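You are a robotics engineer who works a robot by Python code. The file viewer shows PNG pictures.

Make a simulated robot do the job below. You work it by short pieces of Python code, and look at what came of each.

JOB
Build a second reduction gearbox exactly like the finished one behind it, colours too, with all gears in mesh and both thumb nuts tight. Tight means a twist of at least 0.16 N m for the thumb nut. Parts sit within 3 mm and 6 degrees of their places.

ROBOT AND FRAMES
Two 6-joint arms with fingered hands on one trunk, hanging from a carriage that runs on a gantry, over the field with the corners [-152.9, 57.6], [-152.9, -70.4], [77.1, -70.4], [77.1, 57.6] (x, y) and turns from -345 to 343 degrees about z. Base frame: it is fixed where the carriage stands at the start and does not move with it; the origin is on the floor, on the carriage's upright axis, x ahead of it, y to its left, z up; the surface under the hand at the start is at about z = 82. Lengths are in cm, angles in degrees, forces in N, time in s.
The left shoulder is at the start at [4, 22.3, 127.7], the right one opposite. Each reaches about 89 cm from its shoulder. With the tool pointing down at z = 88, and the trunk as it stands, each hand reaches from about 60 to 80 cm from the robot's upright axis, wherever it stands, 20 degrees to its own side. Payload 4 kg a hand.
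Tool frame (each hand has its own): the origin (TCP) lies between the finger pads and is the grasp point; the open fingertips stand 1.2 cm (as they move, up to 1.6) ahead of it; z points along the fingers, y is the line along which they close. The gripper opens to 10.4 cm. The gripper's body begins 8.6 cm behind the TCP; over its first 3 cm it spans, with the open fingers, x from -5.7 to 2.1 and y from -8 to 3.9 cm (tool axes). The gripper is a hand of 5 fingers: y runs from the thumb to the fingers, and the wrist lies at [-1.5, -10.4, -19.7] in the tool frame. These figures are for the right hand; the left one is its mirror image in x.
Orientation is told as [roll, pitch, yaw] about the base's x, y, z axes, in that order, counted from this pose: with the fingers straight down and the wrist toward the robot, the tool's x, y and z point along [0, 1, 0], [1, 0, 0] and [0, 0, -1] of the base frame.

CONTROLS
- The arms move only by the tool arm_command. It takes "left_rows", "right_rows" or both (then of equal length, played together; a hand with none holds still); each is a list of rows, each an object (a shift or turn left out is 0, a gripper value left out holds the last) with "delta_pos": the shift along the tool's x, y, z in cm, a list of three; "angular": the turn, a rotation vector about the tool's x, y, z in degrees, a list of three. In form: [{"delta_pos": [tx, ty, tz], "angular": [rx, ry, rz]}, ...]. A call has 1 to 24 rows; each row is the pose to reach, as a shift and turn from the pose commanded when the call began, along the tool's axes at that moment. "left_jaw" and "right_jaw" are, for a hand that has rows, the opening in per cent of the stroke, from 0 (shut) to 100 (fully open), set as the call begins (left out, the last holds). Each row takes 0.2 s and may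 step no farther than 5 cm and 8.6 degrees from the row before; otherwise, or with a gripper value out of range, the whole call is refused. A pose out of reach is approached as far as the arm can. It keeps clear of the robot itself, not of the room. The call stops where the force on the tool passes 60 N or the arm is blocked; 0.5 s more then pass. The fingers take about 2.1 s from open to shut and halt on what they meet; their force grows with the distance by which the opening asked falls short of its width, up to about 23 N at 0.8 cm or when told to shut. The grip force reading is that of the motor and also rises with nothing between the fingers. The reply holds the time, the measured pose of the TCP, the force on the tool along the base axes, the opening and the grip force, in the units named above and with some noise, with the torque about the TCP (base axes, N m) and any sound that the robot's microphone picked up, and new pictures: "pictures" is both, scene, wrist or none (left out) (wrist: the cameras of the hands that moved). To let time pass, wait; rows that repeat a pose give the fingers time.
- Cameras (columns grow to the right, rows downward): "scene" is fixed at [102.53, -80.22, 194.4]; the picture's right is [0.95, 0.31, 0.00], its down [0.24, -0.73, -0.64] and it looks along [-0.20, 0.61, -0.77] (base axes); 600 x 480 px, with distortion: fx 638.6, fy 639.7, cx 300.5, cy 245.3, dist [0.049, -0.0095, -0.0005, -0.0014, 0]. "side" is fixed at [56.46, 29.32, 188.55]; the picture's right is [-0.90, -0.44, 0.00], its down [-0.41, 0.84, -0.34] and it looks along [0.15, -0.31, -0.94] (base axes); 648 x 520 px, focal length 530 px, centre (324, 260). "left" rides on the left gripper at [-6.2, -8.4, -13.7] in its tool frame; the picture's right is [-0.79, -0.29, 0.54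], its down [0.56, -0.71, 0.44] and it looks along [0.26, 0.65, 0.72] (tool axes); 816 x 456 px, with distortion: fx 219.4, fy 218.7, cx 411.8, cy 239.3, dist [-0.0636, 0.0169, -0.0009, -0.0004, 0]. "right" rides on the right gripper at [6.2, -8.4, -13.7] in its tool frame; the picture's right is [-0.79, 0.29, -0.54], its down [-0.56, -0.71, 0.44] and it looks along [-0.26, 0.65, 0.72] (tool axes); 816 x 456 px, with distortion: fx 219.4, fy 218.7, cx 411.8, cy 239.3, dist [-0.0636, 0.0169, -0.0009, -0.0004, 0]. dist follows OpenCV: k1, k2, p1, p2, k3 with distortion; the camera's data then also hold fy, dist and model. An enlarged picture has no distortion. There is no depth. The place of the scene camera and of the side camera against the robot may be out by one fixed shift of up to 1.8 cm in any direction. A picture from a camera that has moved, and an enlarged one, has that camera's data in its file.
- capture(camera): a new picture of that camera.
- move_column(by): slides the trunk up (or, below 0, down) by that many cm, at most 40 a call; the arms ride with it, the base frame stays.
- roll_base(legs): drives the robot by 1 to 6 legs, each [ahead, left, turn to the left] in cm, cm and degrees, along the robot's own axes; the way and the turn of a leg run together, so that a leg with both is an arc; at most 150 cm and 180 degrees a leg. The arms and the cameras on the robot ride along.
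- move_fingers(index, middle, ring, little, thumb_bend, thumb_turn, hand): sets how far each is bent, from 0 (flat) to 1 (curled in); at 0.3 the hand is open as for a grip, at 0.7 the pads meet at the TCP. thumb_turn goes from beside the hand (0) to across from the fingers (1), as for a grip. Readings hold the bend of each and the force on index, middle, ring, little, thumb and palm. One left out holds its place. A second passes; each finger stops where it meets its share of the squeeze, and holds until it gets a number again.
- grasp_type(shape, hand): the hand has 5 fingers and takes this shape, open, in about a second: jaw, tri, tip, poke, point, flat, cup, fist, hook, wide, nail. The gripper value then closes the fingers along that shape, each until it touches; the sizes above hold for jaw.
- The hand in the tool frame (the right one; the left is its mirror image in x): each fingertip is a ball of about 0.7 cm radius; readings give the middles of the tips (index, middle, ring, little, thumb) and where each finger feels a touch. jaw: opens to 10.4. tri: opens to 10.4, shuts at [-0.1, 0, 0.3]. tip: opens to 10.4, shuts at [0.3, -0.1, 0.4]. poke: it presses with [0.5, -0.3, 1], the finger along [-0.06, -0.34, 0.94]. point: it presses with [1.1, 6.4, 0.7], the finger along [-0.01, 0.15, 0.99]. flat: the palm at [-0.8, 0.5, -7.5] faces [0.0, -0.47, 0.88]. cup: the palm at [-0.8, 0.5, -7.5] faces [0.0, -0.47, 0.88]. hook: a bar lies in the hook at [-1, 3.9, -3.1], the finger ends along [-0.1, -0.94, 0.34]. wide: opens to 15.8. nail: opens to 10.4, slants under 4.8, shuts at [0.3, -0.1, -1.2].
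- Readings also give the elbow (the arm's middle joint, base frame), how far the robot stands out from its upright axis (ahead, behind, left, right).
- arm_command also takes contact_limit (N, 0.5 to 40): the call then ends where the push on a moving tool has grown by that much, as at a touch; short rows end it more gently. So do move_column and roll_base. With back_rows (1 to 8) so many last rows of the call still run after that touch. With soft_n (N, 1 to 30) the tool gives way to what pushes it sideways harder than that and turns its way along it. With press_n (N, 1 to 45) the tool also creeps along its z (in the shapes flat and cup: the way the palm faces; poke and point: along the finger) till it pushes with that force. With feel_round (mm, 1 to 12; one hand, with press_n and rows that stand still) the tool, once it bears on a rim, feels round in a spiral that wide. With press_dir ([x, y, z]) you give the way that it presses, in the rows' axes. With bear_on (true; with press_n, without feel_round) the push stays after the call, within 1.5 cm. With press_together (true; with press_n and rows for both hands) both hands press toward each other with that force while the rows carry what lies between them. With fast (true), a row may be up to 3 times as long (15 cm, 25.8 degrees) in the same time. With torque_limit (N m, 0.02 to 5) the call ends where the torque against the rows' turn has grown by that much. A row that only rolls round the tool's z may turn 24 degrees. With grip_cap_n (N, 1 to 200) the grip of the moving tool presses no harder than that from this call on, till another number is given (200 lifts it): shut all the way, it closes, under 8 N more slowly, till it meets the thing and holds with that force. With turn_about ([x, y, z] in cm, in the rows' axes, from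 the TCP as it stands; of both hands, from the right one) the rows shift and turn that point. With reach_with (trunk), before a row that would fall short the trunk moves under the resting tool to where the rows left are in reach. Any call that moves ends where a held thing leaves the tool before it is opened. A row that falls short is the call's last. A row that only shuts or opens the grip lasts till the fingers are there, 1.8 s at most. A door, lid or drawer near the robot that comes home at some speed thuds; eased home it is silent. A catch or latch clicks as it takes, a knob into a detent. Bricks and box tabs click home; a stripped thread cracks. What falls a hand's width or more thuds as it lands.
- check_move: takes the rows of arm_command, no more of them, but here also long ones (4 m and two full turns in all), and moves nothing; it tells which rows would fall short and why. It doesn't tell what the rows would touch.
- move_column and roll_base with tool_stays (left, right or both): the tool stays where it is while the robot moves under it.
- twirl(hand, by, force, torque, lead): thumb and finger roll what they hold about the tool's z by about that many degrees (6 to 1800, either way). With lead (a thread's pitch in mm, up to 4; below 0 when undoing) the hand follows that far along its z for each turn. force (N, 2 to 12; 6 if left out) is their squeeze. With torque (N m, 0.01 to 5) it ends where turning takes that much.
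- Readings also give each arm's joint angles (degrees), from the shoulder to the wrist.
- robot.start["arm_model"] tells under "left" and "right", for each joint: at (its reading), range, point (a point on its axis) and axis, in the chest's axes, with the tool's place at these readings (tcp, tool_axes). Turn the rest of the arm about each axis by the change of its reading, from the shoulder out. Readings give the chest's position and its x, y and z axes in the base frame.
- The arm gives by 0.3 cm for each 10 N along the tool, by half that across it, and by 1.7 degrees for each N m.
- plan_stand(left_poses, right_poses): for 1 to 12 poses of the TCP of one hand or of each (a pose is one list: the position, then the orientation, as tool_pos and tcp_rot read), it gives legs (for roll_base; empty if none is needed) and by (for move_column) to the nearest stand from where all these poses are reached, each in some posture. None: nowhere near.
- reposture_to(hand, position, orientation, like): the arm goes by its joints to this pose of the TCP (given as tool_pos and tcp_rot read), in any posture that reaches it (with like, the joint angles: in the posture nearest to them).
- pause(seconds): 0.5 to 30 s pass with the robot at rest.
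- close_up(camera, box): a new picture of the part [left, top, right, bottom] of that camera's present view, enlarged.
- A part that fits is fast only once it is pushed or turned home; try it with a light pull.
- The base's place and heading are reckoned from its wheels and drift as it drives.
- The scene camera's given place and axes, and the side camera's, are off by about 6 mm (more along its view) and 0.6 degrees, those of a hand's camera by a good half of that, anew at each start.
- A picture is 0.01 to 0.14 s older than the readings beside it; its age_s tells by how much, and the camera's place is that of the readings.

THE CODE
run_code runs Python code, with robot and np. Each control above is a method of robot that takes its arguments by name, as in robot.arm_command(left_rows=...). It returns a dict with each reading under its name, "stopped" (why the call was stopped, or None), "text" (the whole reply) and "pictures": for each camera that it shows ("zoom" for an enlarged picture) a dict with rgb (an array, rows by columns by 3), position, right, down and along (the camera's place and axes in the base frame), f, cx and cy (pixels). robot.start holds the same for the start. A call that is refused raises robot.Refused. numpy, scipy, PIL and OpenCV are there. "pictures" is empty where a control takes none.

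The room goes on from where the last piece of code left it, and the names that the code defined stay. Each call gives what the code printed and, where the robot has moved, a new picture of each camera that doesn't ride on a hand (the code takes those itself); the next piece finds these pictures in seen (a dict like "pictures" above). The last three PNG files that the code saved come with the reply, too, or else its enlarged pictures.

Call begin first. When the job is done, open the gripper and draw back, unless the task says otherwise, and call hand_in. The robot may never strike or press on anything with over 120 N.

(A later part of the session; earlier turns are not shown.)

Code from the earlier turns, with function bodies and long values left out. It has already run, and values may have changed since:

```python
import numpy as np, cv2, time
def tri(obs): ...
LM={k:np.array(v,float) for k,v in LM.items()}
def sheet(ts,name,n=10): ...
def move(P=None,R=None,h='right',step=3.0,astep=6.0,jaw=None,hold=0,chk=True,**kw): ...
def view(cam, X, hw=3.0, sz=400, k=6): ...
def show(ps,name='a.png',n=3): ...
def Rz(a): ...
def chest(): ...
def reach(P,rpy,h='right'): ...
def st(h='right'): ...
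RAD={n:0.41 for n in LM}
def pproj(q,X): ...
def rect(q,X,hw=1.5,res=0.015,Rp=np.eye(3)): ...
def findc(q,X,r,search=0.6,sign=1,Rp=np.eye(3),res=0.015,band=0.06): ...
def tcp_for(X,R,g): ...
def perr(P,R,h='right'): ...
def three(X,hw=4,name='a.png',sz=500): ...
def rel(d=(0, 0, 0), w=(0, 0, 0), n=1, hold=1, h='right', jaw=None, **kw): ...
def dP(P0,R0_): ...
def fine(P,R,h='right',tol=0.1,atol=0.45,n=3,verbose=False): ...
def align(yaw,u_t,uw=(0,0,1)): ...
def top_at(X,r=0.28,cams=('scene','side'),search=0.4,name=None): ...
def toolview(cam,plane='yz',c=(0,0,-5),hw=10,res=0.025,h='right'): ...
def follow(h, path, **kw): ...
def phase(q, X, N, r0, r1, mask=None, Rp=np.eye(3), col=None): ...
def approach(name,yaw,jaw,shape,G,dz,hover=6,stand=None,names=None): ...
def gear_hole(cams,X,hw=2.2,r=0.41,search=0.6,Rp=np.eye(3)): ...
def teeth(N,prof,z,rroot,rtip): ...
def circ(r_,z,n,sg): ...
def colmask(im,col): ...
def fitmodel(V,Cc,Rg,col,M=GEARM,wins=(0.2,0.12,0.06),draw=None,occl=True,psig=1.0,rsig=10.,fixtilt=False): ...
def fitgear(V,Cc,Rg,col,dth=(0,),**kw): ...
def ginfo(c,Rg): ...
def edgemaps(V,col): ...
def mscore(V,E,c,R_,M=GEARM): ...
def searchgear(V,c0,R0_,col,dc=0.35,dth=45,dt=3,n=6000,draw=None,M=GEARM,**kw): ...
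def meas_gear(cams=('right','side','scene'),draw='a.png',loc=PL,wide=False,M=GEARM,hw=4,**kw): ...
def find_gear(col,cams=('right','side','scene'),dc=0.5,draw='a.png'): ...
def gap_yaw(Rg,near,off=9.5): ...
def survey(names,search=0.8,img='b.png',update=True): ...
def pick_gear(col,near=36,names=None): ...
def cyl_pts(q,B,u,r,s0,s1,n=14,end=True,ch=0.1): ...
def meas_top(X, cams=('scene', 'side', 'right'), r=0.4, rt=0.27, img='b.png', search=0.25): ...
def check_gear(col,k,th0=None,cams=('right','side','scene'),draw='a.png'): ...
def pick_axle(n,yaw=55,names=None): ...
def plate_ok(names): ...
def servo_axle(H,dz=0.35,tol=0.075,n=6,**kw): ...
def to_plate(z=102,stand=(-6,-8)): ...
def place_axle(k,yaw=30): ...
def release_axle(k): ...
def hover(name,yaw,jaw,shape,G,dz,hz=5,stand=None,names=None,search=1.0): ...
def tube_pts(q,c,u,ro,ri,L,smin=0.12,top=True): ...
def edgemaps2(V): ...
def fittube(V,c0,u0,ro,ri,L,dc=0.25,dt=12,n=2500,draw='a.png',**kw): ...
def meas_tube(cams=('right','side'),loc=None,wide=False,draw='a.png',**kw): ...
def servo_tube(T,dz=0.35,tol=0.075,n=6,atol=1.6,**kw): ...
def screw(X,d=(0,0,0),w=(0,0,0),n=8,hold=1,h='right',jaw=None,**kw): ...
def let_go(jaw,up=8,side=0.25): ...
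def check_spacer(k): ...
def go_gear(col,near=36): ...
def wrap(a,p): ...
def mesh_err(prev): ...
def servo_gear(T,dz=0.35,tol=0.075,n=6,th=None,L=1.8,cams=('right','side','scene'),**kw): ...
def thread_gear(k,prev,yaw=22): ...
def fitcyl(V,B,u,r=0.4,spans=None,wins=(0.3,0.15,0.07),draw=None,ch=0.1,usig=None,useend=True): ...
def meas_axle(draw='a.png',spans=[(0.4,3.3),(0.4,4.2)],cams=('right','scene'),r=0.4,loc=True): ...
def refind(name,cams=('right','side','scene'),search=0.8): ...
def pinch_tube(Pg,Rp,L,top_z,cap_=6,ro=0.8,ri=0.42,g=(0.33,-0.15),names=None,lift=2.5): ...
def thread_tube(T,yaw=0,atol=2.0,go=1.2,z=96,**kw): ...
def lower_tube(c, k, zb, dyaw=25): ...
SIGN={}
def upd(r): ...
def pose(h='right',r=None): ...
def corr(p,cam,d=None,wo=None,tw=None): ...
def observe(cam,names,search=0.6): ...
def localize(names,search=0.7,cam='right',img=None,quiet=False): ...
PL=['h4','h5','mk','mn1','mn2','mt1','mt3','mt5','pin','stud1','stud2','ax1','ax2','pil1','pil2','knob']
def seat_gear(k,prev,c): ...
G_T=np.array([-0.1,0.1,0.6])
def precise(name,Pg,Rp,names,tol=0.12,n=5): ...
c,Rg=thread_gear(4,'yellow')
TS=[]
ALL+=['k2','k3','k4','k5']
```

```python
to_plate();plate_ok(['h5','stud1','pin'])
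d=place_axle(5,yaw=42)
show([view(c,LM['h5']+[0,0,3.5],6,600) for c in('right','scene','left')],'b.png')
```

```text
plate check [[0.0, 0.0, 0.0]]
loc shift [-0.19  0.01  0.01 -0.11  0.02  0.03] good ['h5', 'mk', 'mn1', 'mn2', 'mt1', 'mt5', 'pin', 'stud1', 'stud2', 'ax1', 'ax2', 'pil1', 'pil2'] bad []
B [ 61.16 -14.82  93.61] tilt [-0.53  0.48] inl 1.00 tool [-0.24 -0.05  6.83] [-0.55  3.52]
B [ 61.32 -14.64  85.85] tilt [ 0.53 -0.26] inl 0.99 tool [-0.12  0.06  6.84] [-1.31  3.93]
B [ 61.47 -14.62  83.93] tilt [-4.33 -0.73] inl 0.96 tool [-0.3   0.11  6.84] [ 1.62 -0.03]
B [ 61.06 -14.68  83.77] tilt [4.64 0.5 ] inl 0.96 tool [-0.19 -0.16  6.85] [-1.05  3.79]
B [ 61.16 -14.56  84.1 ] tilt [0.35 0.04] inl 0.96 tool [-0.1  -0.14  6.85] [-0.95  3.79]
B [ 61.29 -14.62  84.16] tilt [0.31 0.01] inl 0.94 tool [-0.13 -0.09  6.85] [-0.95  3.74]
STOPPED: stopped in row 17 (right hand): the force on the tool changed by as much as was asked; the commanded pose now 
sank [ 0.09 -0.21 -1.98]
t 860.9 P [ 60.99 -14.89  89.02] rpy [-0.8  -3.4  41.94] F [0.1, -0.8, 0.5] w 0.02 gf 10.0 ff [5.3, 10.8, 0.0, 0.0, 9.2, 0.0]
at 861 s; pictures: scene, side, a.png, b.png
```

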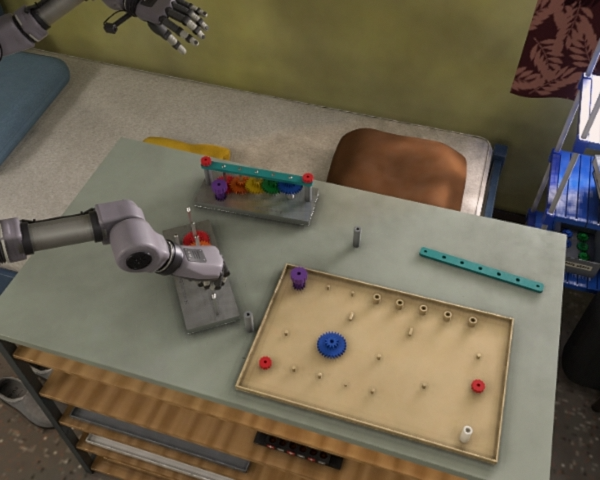

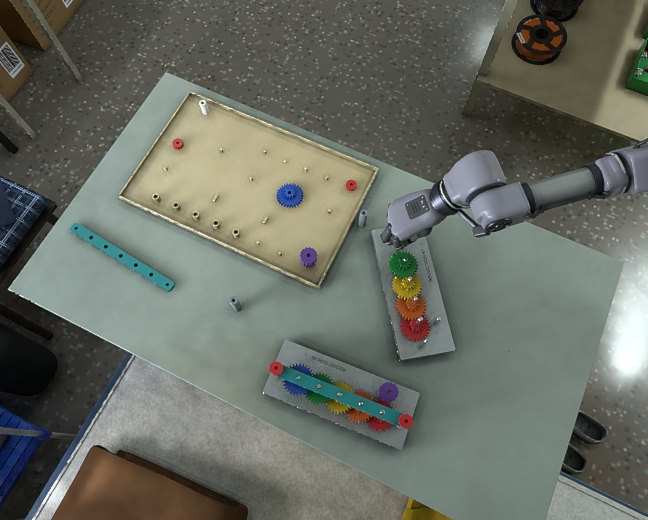

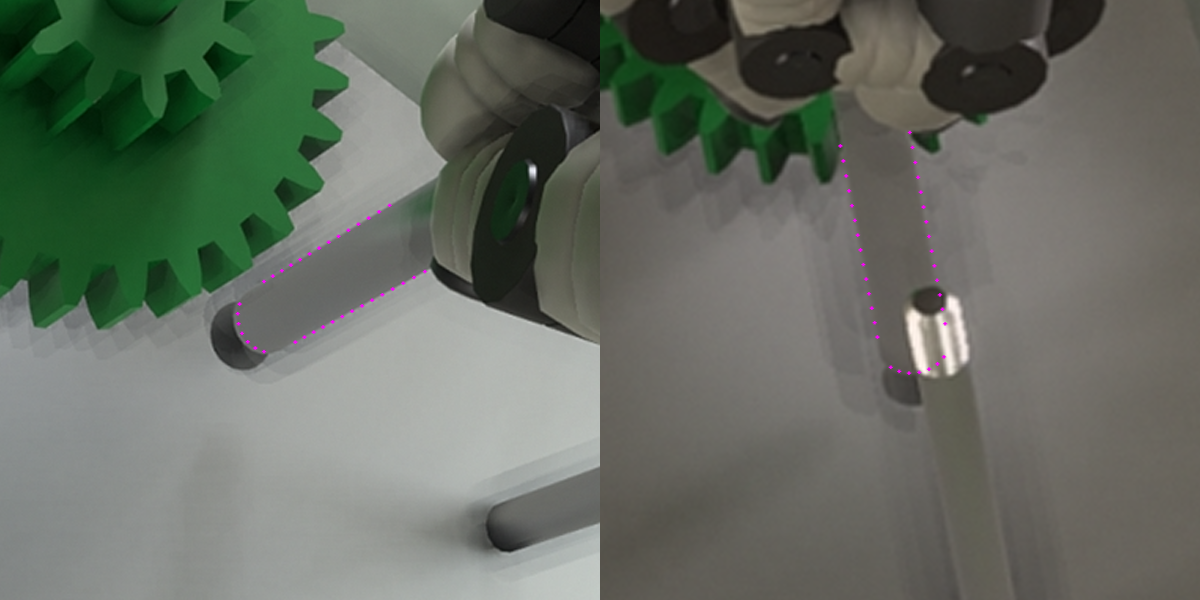

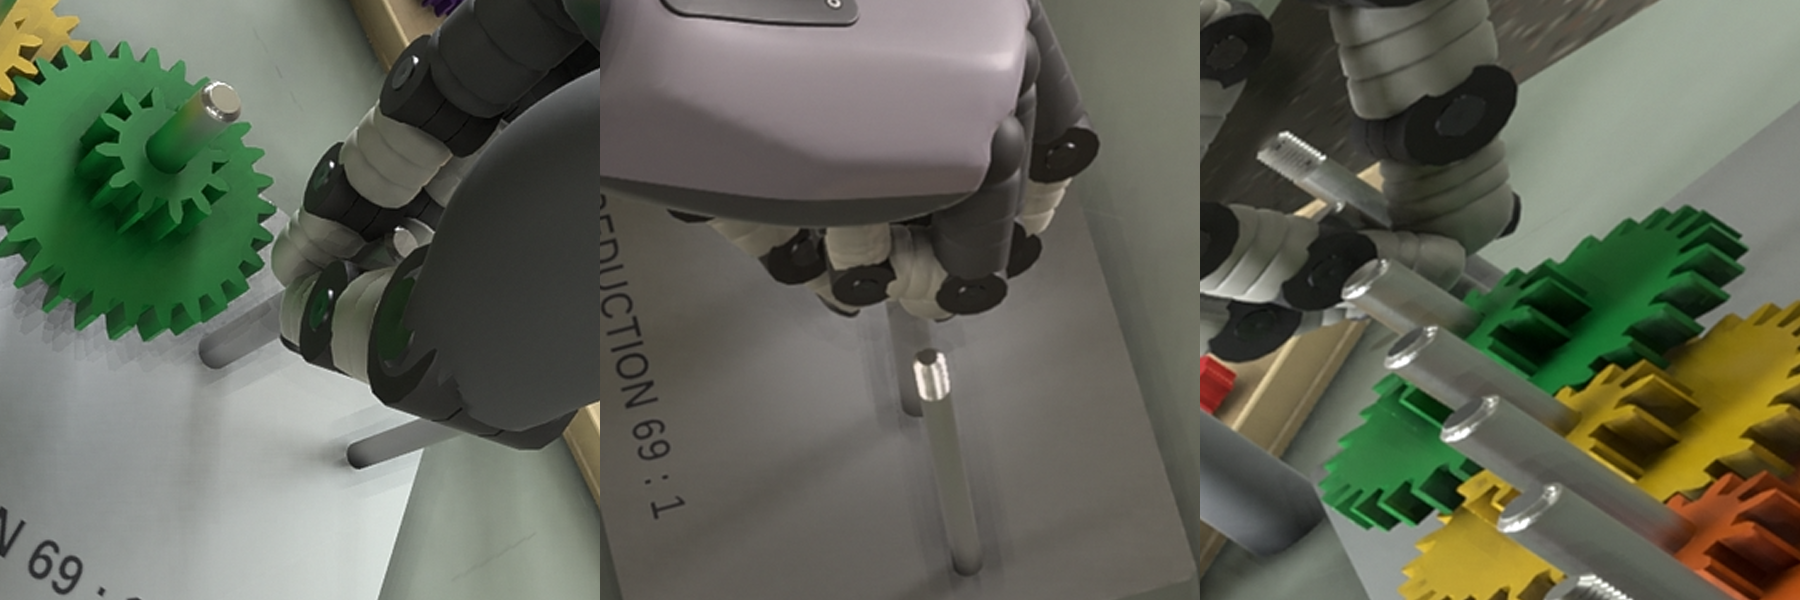

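```python
release_axle(5);PL.remove('h5');RAD['ax5']=0.27;SIGN['ax5']=0
Pg,Rp=hover('s4',36,30,'tri',G_T,-1.0,hz=3.5)
c,u=pinch_tube(Pg,Rp,3.6,LM['s4'][2],cap_=7,g=(-0.1,0.2))
```

```text
loc shift [-0.01  0.32  0.08  0.03  0.    0.01] good ['mk', 'mn1', 'mn2', 'mt1', 'mt3', 'mt5', 'pin', 'stud1', 'stud2', 'ax1', 'ax2', 'pil1', 'pil2'] bad []
top [[-0.04, 0.03], [0.01, -0.0]] (array([ 61.24, -14.64,  90.26]), [0.01, 0.01])
loc shift [ 0.38 -0.18 -0.21  0.03 -0.09 -0.01] good ['nut2', 'br2', 'k2', 'k3', 'k4', 'k5'] bad []
s4 seen at [[0.0, 0.01, 0.0], [-0.02, 0.01, 0.0], [0.0, 0.02, 0.0]]
loc shift [-0.07 -0.    0.13  0.02 -0.03  0.01] good ['nut2', 'br2', 'k3', 'k4', 'k5'] bad []
loc shift [-0.01  0.01 -0.03 -0.08 -0.06 -0.04] good ['nut2', 'br2', 'k3', 'k4', 'k5'] bad []
   err [ 0.03 -0.1   0.08]
t 878.1 P [116.14 -28.22  85.14] rpy [-0.23  0.18 35.93] F [-1.4, 0.0, 0.0] w 2.89 gf 0.1 ff [0.1, 0.0, 0.0, 0.1, 0.0, 0.0]
t 880.7 P [116.17 -28.21  85.12] rpy [-0.2   0.1  35.93] F [-0.3, -0.7, 1.4] w 0.67 gf 4.7 ff [3.3, 2.7, 0.0, 0.0, 5.9, 0.0]
[[0.61, 0.92, 0.41], [-0.95, 0.85, 0.4], [-2.66, -0.43, -6.36], [-4.37, -0.87, -6.94], [-0.13, -1.47, 0.28]] [[0.31, 0.48, 0.41], [-0.54, 0.5, 0.33], None, None, [0.03, -0.89, 0.27]]
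t 882.4 P [116.18 -28.32  87.66] rpy [-0.2   0.1  35.93] F [-0.1, 0.5, 0.4] w 0.6 gf 5.0 ff [3.5, 2.6, 0.1, 0.0, 5.7, 0.0]
[[0.26, 0.5, 0.43], [-0.65, 0.51, 0.42], None, None, [0.02, -0.86, 0.32]]
top [116.27 -28.42  88.14] tilt [-0.01  1.68] sc 0.57 tool [-0.04  0.01 -0.32] [1.18 0.91]
at 882 s; pictures: scene, side, c.png, a.png
```

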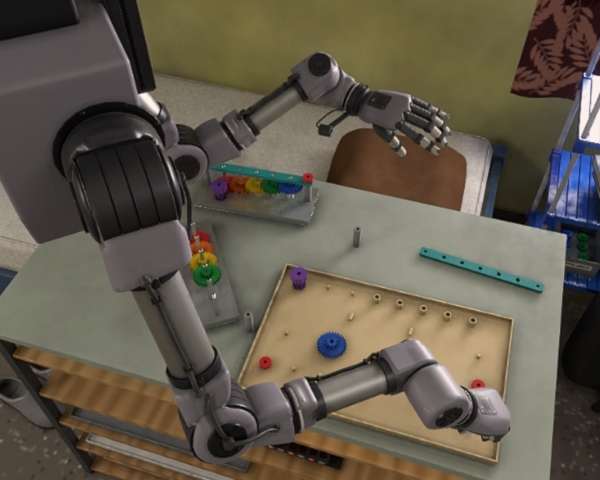

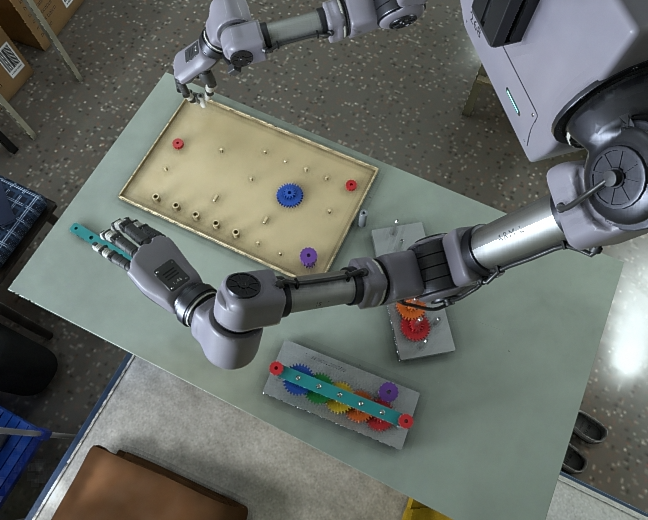

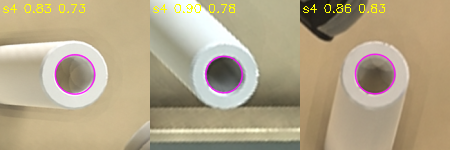

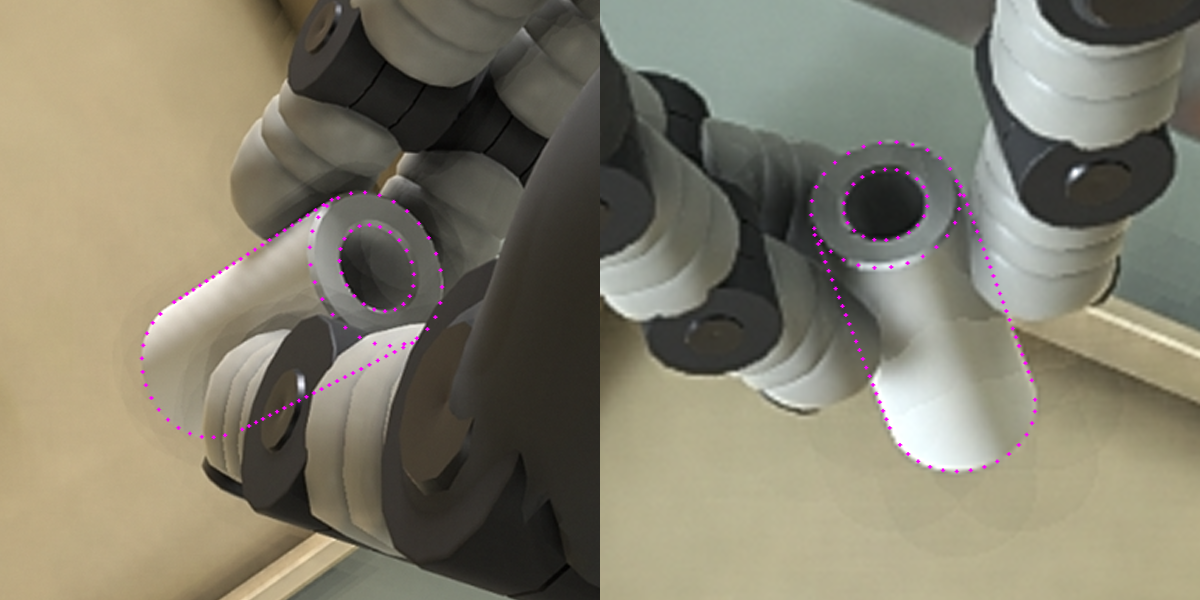

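```python
to_plate(z=100);plate_ok(['stud1','pin','stud2'])
c,u,stp=thread_tube(LM['ax5'],yaw=10,go=1.5)
assert not stp and c[2]<93.2
lower_tube(c,5,85.75,dyaw=22)
let_go(26,side=0);check_spacer(5)
```

```text
plate check [[0.0, 0.0, 0.0], [-0.01, 0.02, 0.0]]
loc shift [-0.3   0.06 -0.09  0.01 -0.06 -0.03] good ['mn2', 'mt5', 'pin', 'stud1', 'ax1', 'ax2', 'pil2'] bad []
top [ 60.98 -14.74  97.84] tilt [-0.02 -0.22] sc 0.59 tool [-0.11 -0.12 -0.52] [0.83 0.96]
top [ 61.11 -14.67  95.01] tilt [-0.1 -0.3] sc 0.56 tool [-0.27 -0.   -0.29] [0.68 0.91]
   e [ 0.13  0.03 -0.85] w [-0.3  0.1  0. ]
top [ 61.16 -14.63  94.19] tilt [-0.05 -0.37] sc 0.55 tool [-0.29  0.09 -0.61] [0.61 0.84]
   e [ 0.08 -0.02 -0.03] w [-0.37  0.05  0.  ]
top [ 61.27 -14.58  94.2 ] tilt [-0.12 -0.29] sc 0.57 tool [-0.12 -0.01 -0.42] [0.7  0.93]
   e [-0.04 -0.06 -0.03] w [-0.29  0.12  0.  ]
[-0.05 -0.07 -1.32]
t 895.3 P [ 61.22 -14.53  92.47] rpy [ 1.  -1.  10.1] F [0.0, -0.1, -0.1] w 0.6 gf 5.0 ff [3.7, 2.3, 0.0, 0.0, 5.3, 0.0]
top [ 61.3  -14.67  92.74] tilt [-0.14 -0.27] sc 0.56 tool [-0.25  0.03 -0.35] [0.74 0.79]
t 900.1 P [ 61.15 -14.5   88.91] rpy [ 1.   -0.7  31.82] F [0.4, -0.4, -0.1] w 0.6 gf 4.4 ff [3.7, 2.4, 0.1, 0.0, 5.2, 0.1]
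bottom at 85.65132129263654 [[0.3, 0.5, 0.45], [-0.58, 0.44, 0.43], None, None, [-0.08, -0.9, 0.29]]
loc shift [-0.09 -0.02 -0.02  0.02 -0.09 -0.06] good ['mk', 'mn1', 'mn2', 'mt1', 'mt3', 'mt5', 'pin', 'stud1', 'stud2', 'ax1', 'ax2', 'pil1', 'pil2'] bad []
spacer off [-0.01  0.03 -0.01] [-0.34  0.13] 0.56
top [[-0.03, 0.04], [0.03, -0.01]] (array([ 61.26, -14.63,  90.28]), [0.0, 0.0])
at 909 s; pictures: scene, side, a.png, b.png
```

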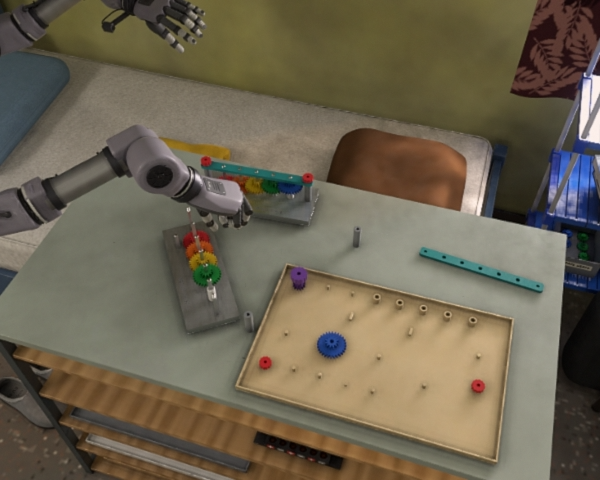

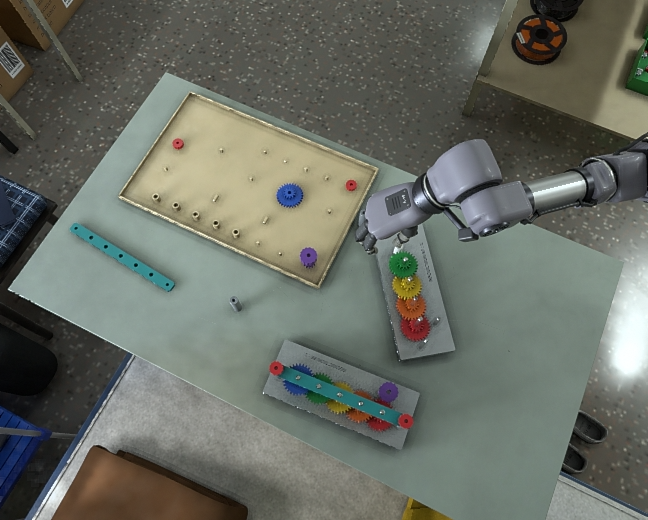

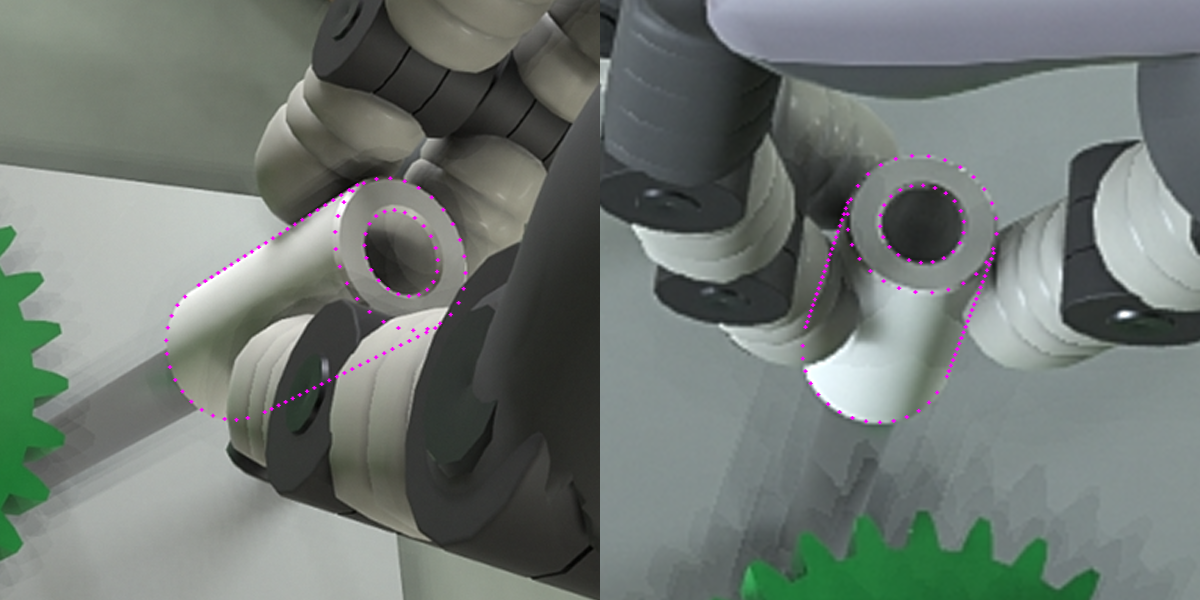

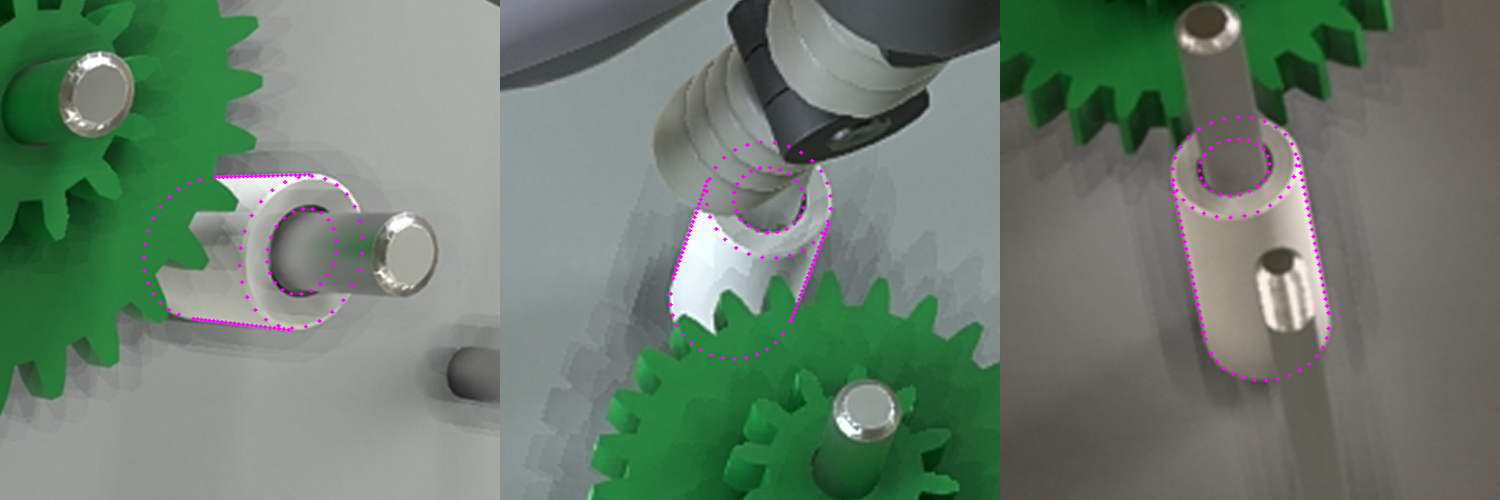

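```python
c,Rg=go_gear('blue');ALL.remove('blue')
c,Rg=thread_gear(5,'green',yaw=25)
```

```text
loc shift [ 0.17 -0.13  0.01  0.02 -0.03  0.04] good ['knob', 'br1', 'br2', 'pil2', 'k2', 'k3', 'k4', 'k5'] bad []
loc shift [ 0.09  0.12 -0.06 -0.01 -0.02  0.04] good ['knob', 'br1', 'br2', 'pil2', 'k2', 'k3', 'k4', 'k5'] bad []
hole [ 88.09 -17.19  83.82] 0.93
c [ 88.08 -17.2   83.83] tilt [-0.07  0.  ] th 0.48 inl 0.99 sc 643
loc shift [-0.02 -0.02  0.12 -0.1  -0.02  0.  ] good ['knob', 'br1', 'br2', 'k2', 'k3', 'k4', 'k5'] bad []
loc shift [-0.   -0.1  -0.15  0.04  0.02 -0.01] good ['knob', 'br1', 'k2', 'k3', 'k4', 'k5'] bad []
t 924.3 P [ 88.36 -17.44  82.63] rpy [ 0.1  -0.3  36.08] F [-0.1, -0.1, 4.0] w 3.62 gf 0.1 ff [3.6, 0.0, 0.0, 0.1, 0.7, 0.0]
[[1.28, 1.94, -0.47], None, None, None, [0.49, -2.19, -0.49]]
t 926.5 P [ 88.36 -17.52  82.47] rpy [ 0.   -0.2  36.08] F [0.5, 0.8, 3.1] w 2.02 gf 7.7 ff [11.2, 0.0, 0.1, 0.0, 9.2, 0.0]
[[0.68, 1.48, -1.12], [-1.0, -0.4, -5.61], [-2.72, -0.66, -6.42], [-4.24, -0.83, -6.88], [0.07, -2.0, -1.32]] [[0.61, 1.18, -0.79], None, None, None, [0.13, -1.45, -1.19]]
t 928.2 P [ 88.46 -17.38  84.38] rpy [-0.1  -0.1  36.18] F [-0.1, 0.2, -0.7] w 1.98 gf 7.7 ff [7.9, 0.1, 0.0, 0.0, 7.5, 0.1]
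[[0.65, 1.09, -0.99], None, None, None, [0.22, -1.52, -1.34]]
c [ 88.   -17.16  85.88] tilt [0.07 2.8 ] th 2.76 inl 0.97 sc 261 tool [ 0.3  -0.29 -1.35] [2.05 1.74]
green c [ 58.97 -11.36  88.12] tilt [-0.03  0.2 ] th -14.23 off [ 0.09 -0.01 -0.  ] inl 0.97 sc 204
loc shift [-0.08 -0.11 -0.11  0.02 -0.05  0.08] good ['mk', 'mn2', 'pin', 'stud1', 'ax1', 'ax2', 'pil2'] bad []
c [ 61.53 -14.62  93.59] tilt [-3.84  0.73] th -13.19 inl 0.96 sc 273 tool [ 0.33 -0.22 -1.26] [ 4.09 -1.66]
   e [-0.39  0.02 -1.23] w [ 0.73  3.84 -0.  ]
c [ 61.19 -14.71  92.41] tilt [-0.01 -0.09] th -13.14 inl 0.98 sc 277 tool [ 0.37 -0.09 -1.24] [ 4.29 -1.55]
   e [ 0.07  0.08 -0.05] w [0. 0. 0.]
c [ 61.25 -14.57  92.42] tilt [-0.09 -0.1 ] th -13.18 inl 0.96 sc 274 tool [ 0.33 -0.19 -1.36] [ 4.26 -1.67]
   e [ 0.01 -0.05 -0.05] w [0. 0. 0.]
[ 0.01  0.06 -1.48]
t 941.5 P [ 61.47 -14.67  89.55] rpy [ 4.4   1.5  20.19] F [-0.2, -0.6, -0.7] w 2.04 gf 8.0 ff [9.2, 0.0, 0.0, 0.0, 8.2, 0.0]
c [ 61.24 -14.59  90.87] tilt [ 0.4  -0.16] th -13.22 inl 0.91 sc 259 tool [ 0.34 -0.25 -1.17] [ 4.1  -1.17]
at 942 s; pictures: scene, side, c.png, a.png
```

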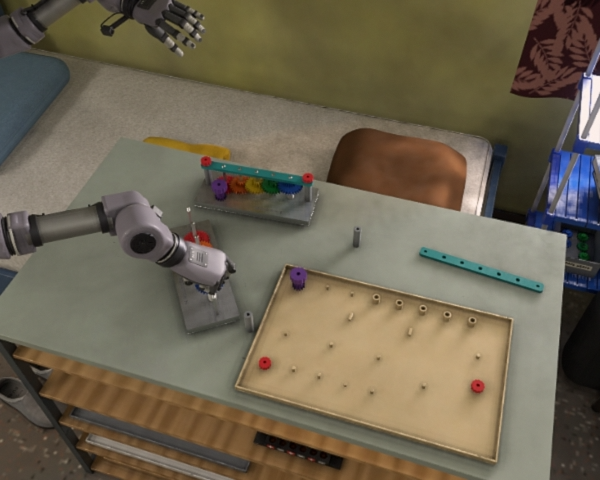

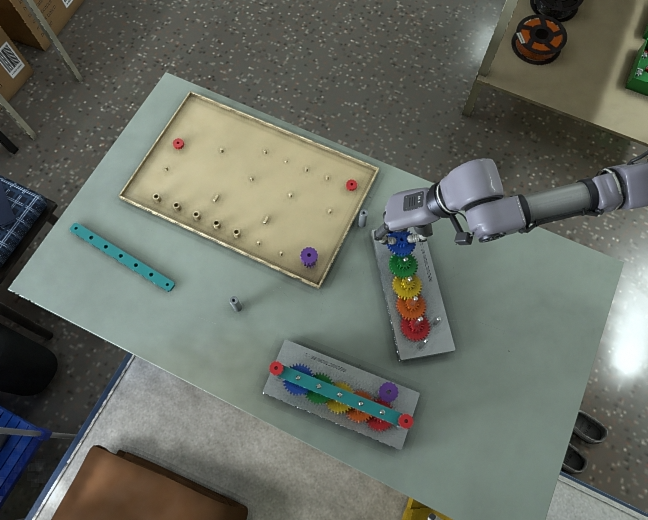

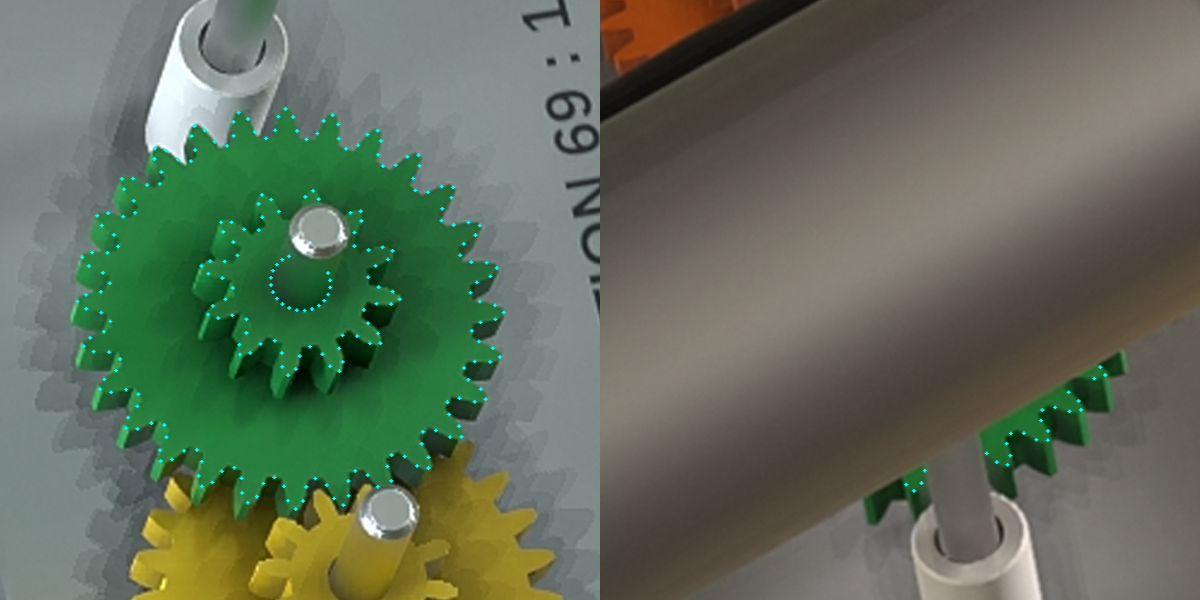

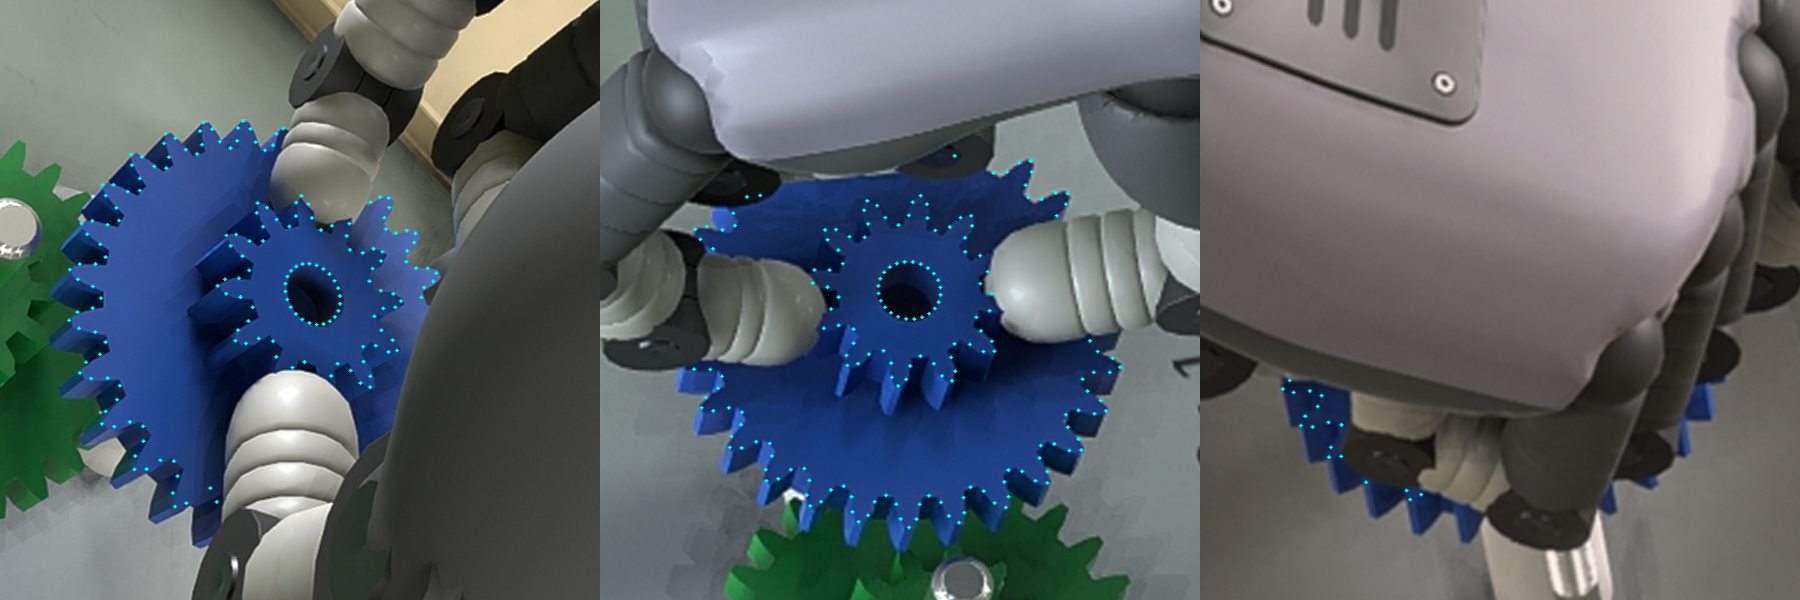

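```python
P,R=pose();Q=Rz(51.43);print(reach(c+Q@(P-c)-[0,0,2],Q@R))
r=screw(c,(0,0,0),(0,0,51.43),n=18,hold=2,contact_limit=4);st();assert not r['stopped']
c,Rg=meas_gear(loc=PL,cams=('right','scene'),draw='b.png');print(mesh_err('green')(Rg))
_mg=meas_gear
def meas_gear(cams=('right','scene'),**kw): return _mg(cams=cams,**kw)
h=seat_gear(5,'green',c)
meas_gear=_mg
```

```text
(array([ 12.88,  35.62,   0.  ,  65.32,  65.83, -62.06, -53.24]), np.float64(0.00013855943401510398), np.float64(52.93706851788077))
t 945.7 P [ 61.45 -14.39  89.53] rpy [ 4.4   1.9  71.37] F [0.3, 0.0, -0.3] w 2.05 gf 8.2 ff [8.9, 0.0, 0.0, 0.0, 8.6, 0.0]
c [ 61.17 -14.53  90.82] tilt [0.44 0.68] th 36.74 inl 0.98 sc 169 tool [ 0.3 -0.2 -1.3] [ 4.35 -1.16]
1.4634867255190809
t 946.9 P [ 61.45 -14.62  88.99] rpy [ 4.4   1.9  71.33] F [1.3, 0.3, -0.8] w 2.05 gf 8.3 ff [8.9, 0.0, 0.0, 0.0, 8.4, 0.0]
c [ 61.27 -14.63  90.27] tilt [0.49 0.76] th 36.63 inl 0.97 sc 161 tool [ 0.33 -0.13 -1.22] [ 4.19 -1.09]
   e [-0.01 -0.01] phase 1.5677196827683897
c [ 61.33 -14.66  90.29] tilt [0.37 0.62] th 38.41 inl 0.97 sc 164 tool [ 0.38 -0.15 -1.07] [ 4.35 -1.09]
   e [-0.07  0.02] phase -0.21326180171899445
STOPPED: stopped in row 12 (right hand): the force on the tool changed by as much as was asked; the commanded pose now 
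sank [ 0.02  0.17 -1.35] needed -1.2712556357678721
t 950.8 P [ 61.66 -14.46  87.84] rpy [ 4.4  1.8 73.1] F [0.1, 0.0, 1.1] w 2.09 gf 8.2 ff [10.2, 0.0, 0.1, 0.0, 9.3, 0.0]
c [ 61.4  -14.63  89.04] tilt [0.46 0.77] th 39.67 inl 0.96 sc 142 tool [ 0.27 -0.19 -1.29] [ 4.12 -0.98]
above seat 0.02503814780992286
at 951 s; pictures: scene, side, b.png, a.png
```

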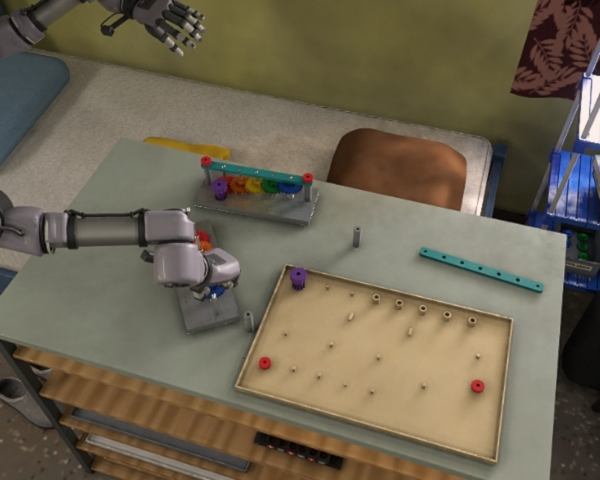

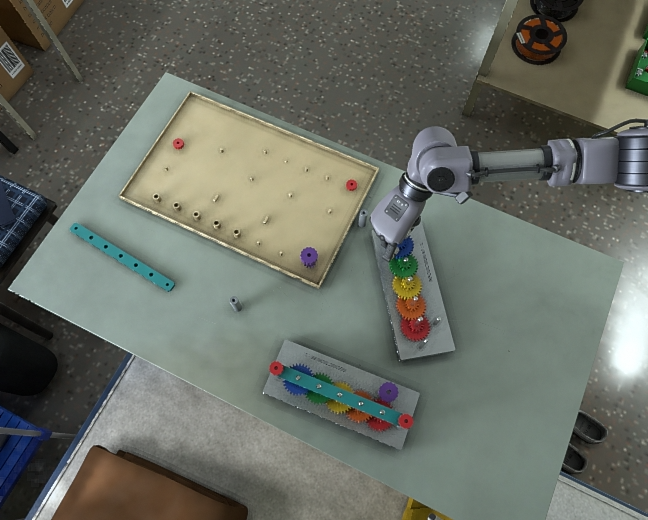

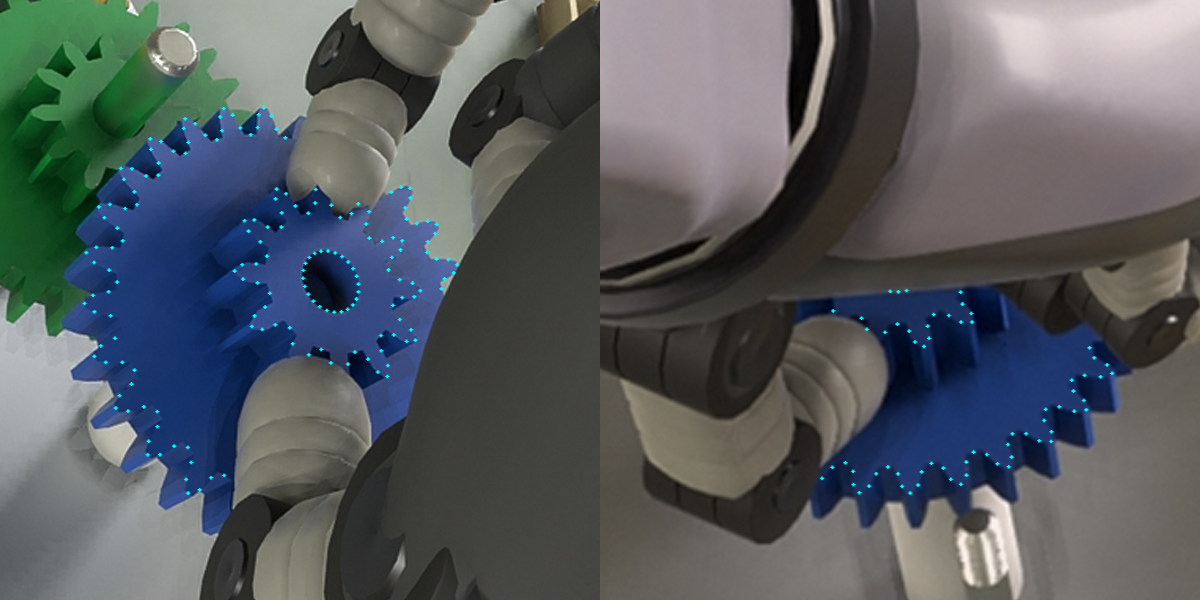

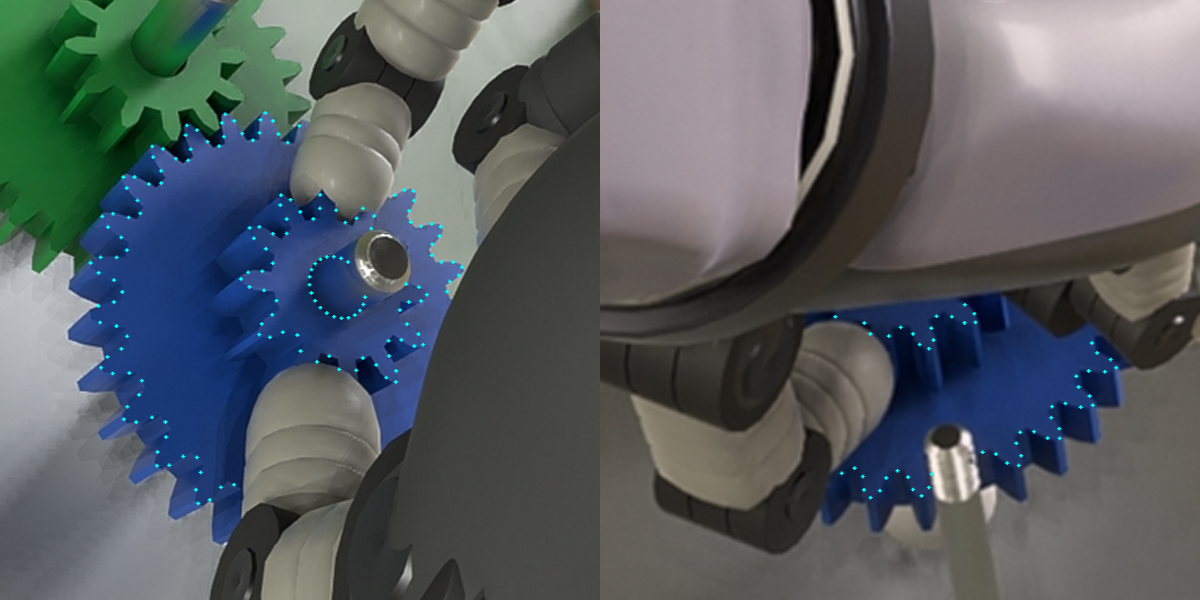

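```python
let_go(33,up=5,side=0.1)
move([62,-2,104],[0,0,45],step=2,hold=2);localize(PL)
check_gear('blue',5,th0=39.7,draw='b.png')
for k in range(1,6):
    LM['ax%d'%k]=meas_top(LM['h%d'%k]+[0,0,6.63],img=None)
survey(['knob','nut1','nut2','k2','k3','k4','k5','pil1','pil2'],img='c.png')
V=[view(c,LM['knob']-[0,0,2.2],3.6,600) for c in('right','scene','left')]+[view(c,LM['mk']-[0,0,2.2],3.6,600) for c in('right','scene','side')];show(V)
```

```text
loc shift [ 0.01  0.16  0.17  0.02 -0.   -0.04] good ['mk', 'mn1', 'mn2', 'mt1', 'mt3', 'mt5', 'pin', 'stud1', 'stud2', 'ax1', 'ax2', 'pil1', 'pil2'] bad []
loc shift [ 0.02 -0.18 -0.11 -0.11 -0.02  0.06] good ['mk', 'mn1', 'mn2', 'mt1', 'mt5', 'pin', 'stud1', 'ax1', 'ax2', 'pil1'] bad []
blue c [ 61.34 -14.61  89.04] tilt [ 0.07 -0.01] th 39.04 off [0.08 0.03 0.02] inl 0.96 sc 374
top [[0.01, 0.0], [0.01, 0.02], [0.0, 0.01]] (array([51.72, -1.48, 90.24]), [0.0, 0.0, 0.0])
top [[0.0, 0.01], [-0.0, -0.01], [0.01, -0.01]] (array([54.11, -4.79, 90.26]), [0.0, 0.01, 0.01])
top [[0.05, 0.04], [0.05, 0.03], [0.07, 0.02]] (array([56.54, -8.04, 90.26]), [0.0, 0.01, 0.01])
top [[-0.02, 0.01], [-0.01, 0.01]] (array([ 58.86, -11.34,  90.26]), [0.0, 0.0])
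top [[0.08, 0.05], [0.09, 0.03]] (array([ 61.34, -14.6 ,  90.27]), [0.0, 0.0])
knob [77.13 -5.05 86.44] moved [-0.08 -0.09  0.  ] 2 [-0.01  0.    0.  ]
nut1 [ 76.78 -25.35  83.24] moved [-0.06 -0.1   0.  ] 2 [-0. -0.  0.]
nut2 [117.12 -17.64  83.24] moved [-0.07 -0.05  0.  ] 2 [ 0. -0.  0.]
k2 [98.95 -3.88 83.64] moved [-0.09 -0.08  0.  ] 2 [ 0.   -0.01  0.  ]
k3 [103.92  -3.74  83.64] moved [-0.09 -0.07  0.  ] 2 [0. 0. 0.]
k4 [108.95  -3.76  83.64] moved [-0.09 -0.06  0.  ] 2 [0. 0. 0.]
k5 [114.03  -3.61  83.64] moved [-0.09 -0.05  0.  ] 2 [0.01 0.   0.  ]
pil1 [ 70.87 -18.28  87.2 ] moved [-0. -0.  0.] 2 [ 0.   -0.01  0.  ]
pil2 [86.05 10.23 87.2 ] moved [-0.01 -0.02  0.  ] 2 [ 0.01 -0.03  0.  ]
at 963 s; pictures: scene, side, b.png, c.png, a.png
```

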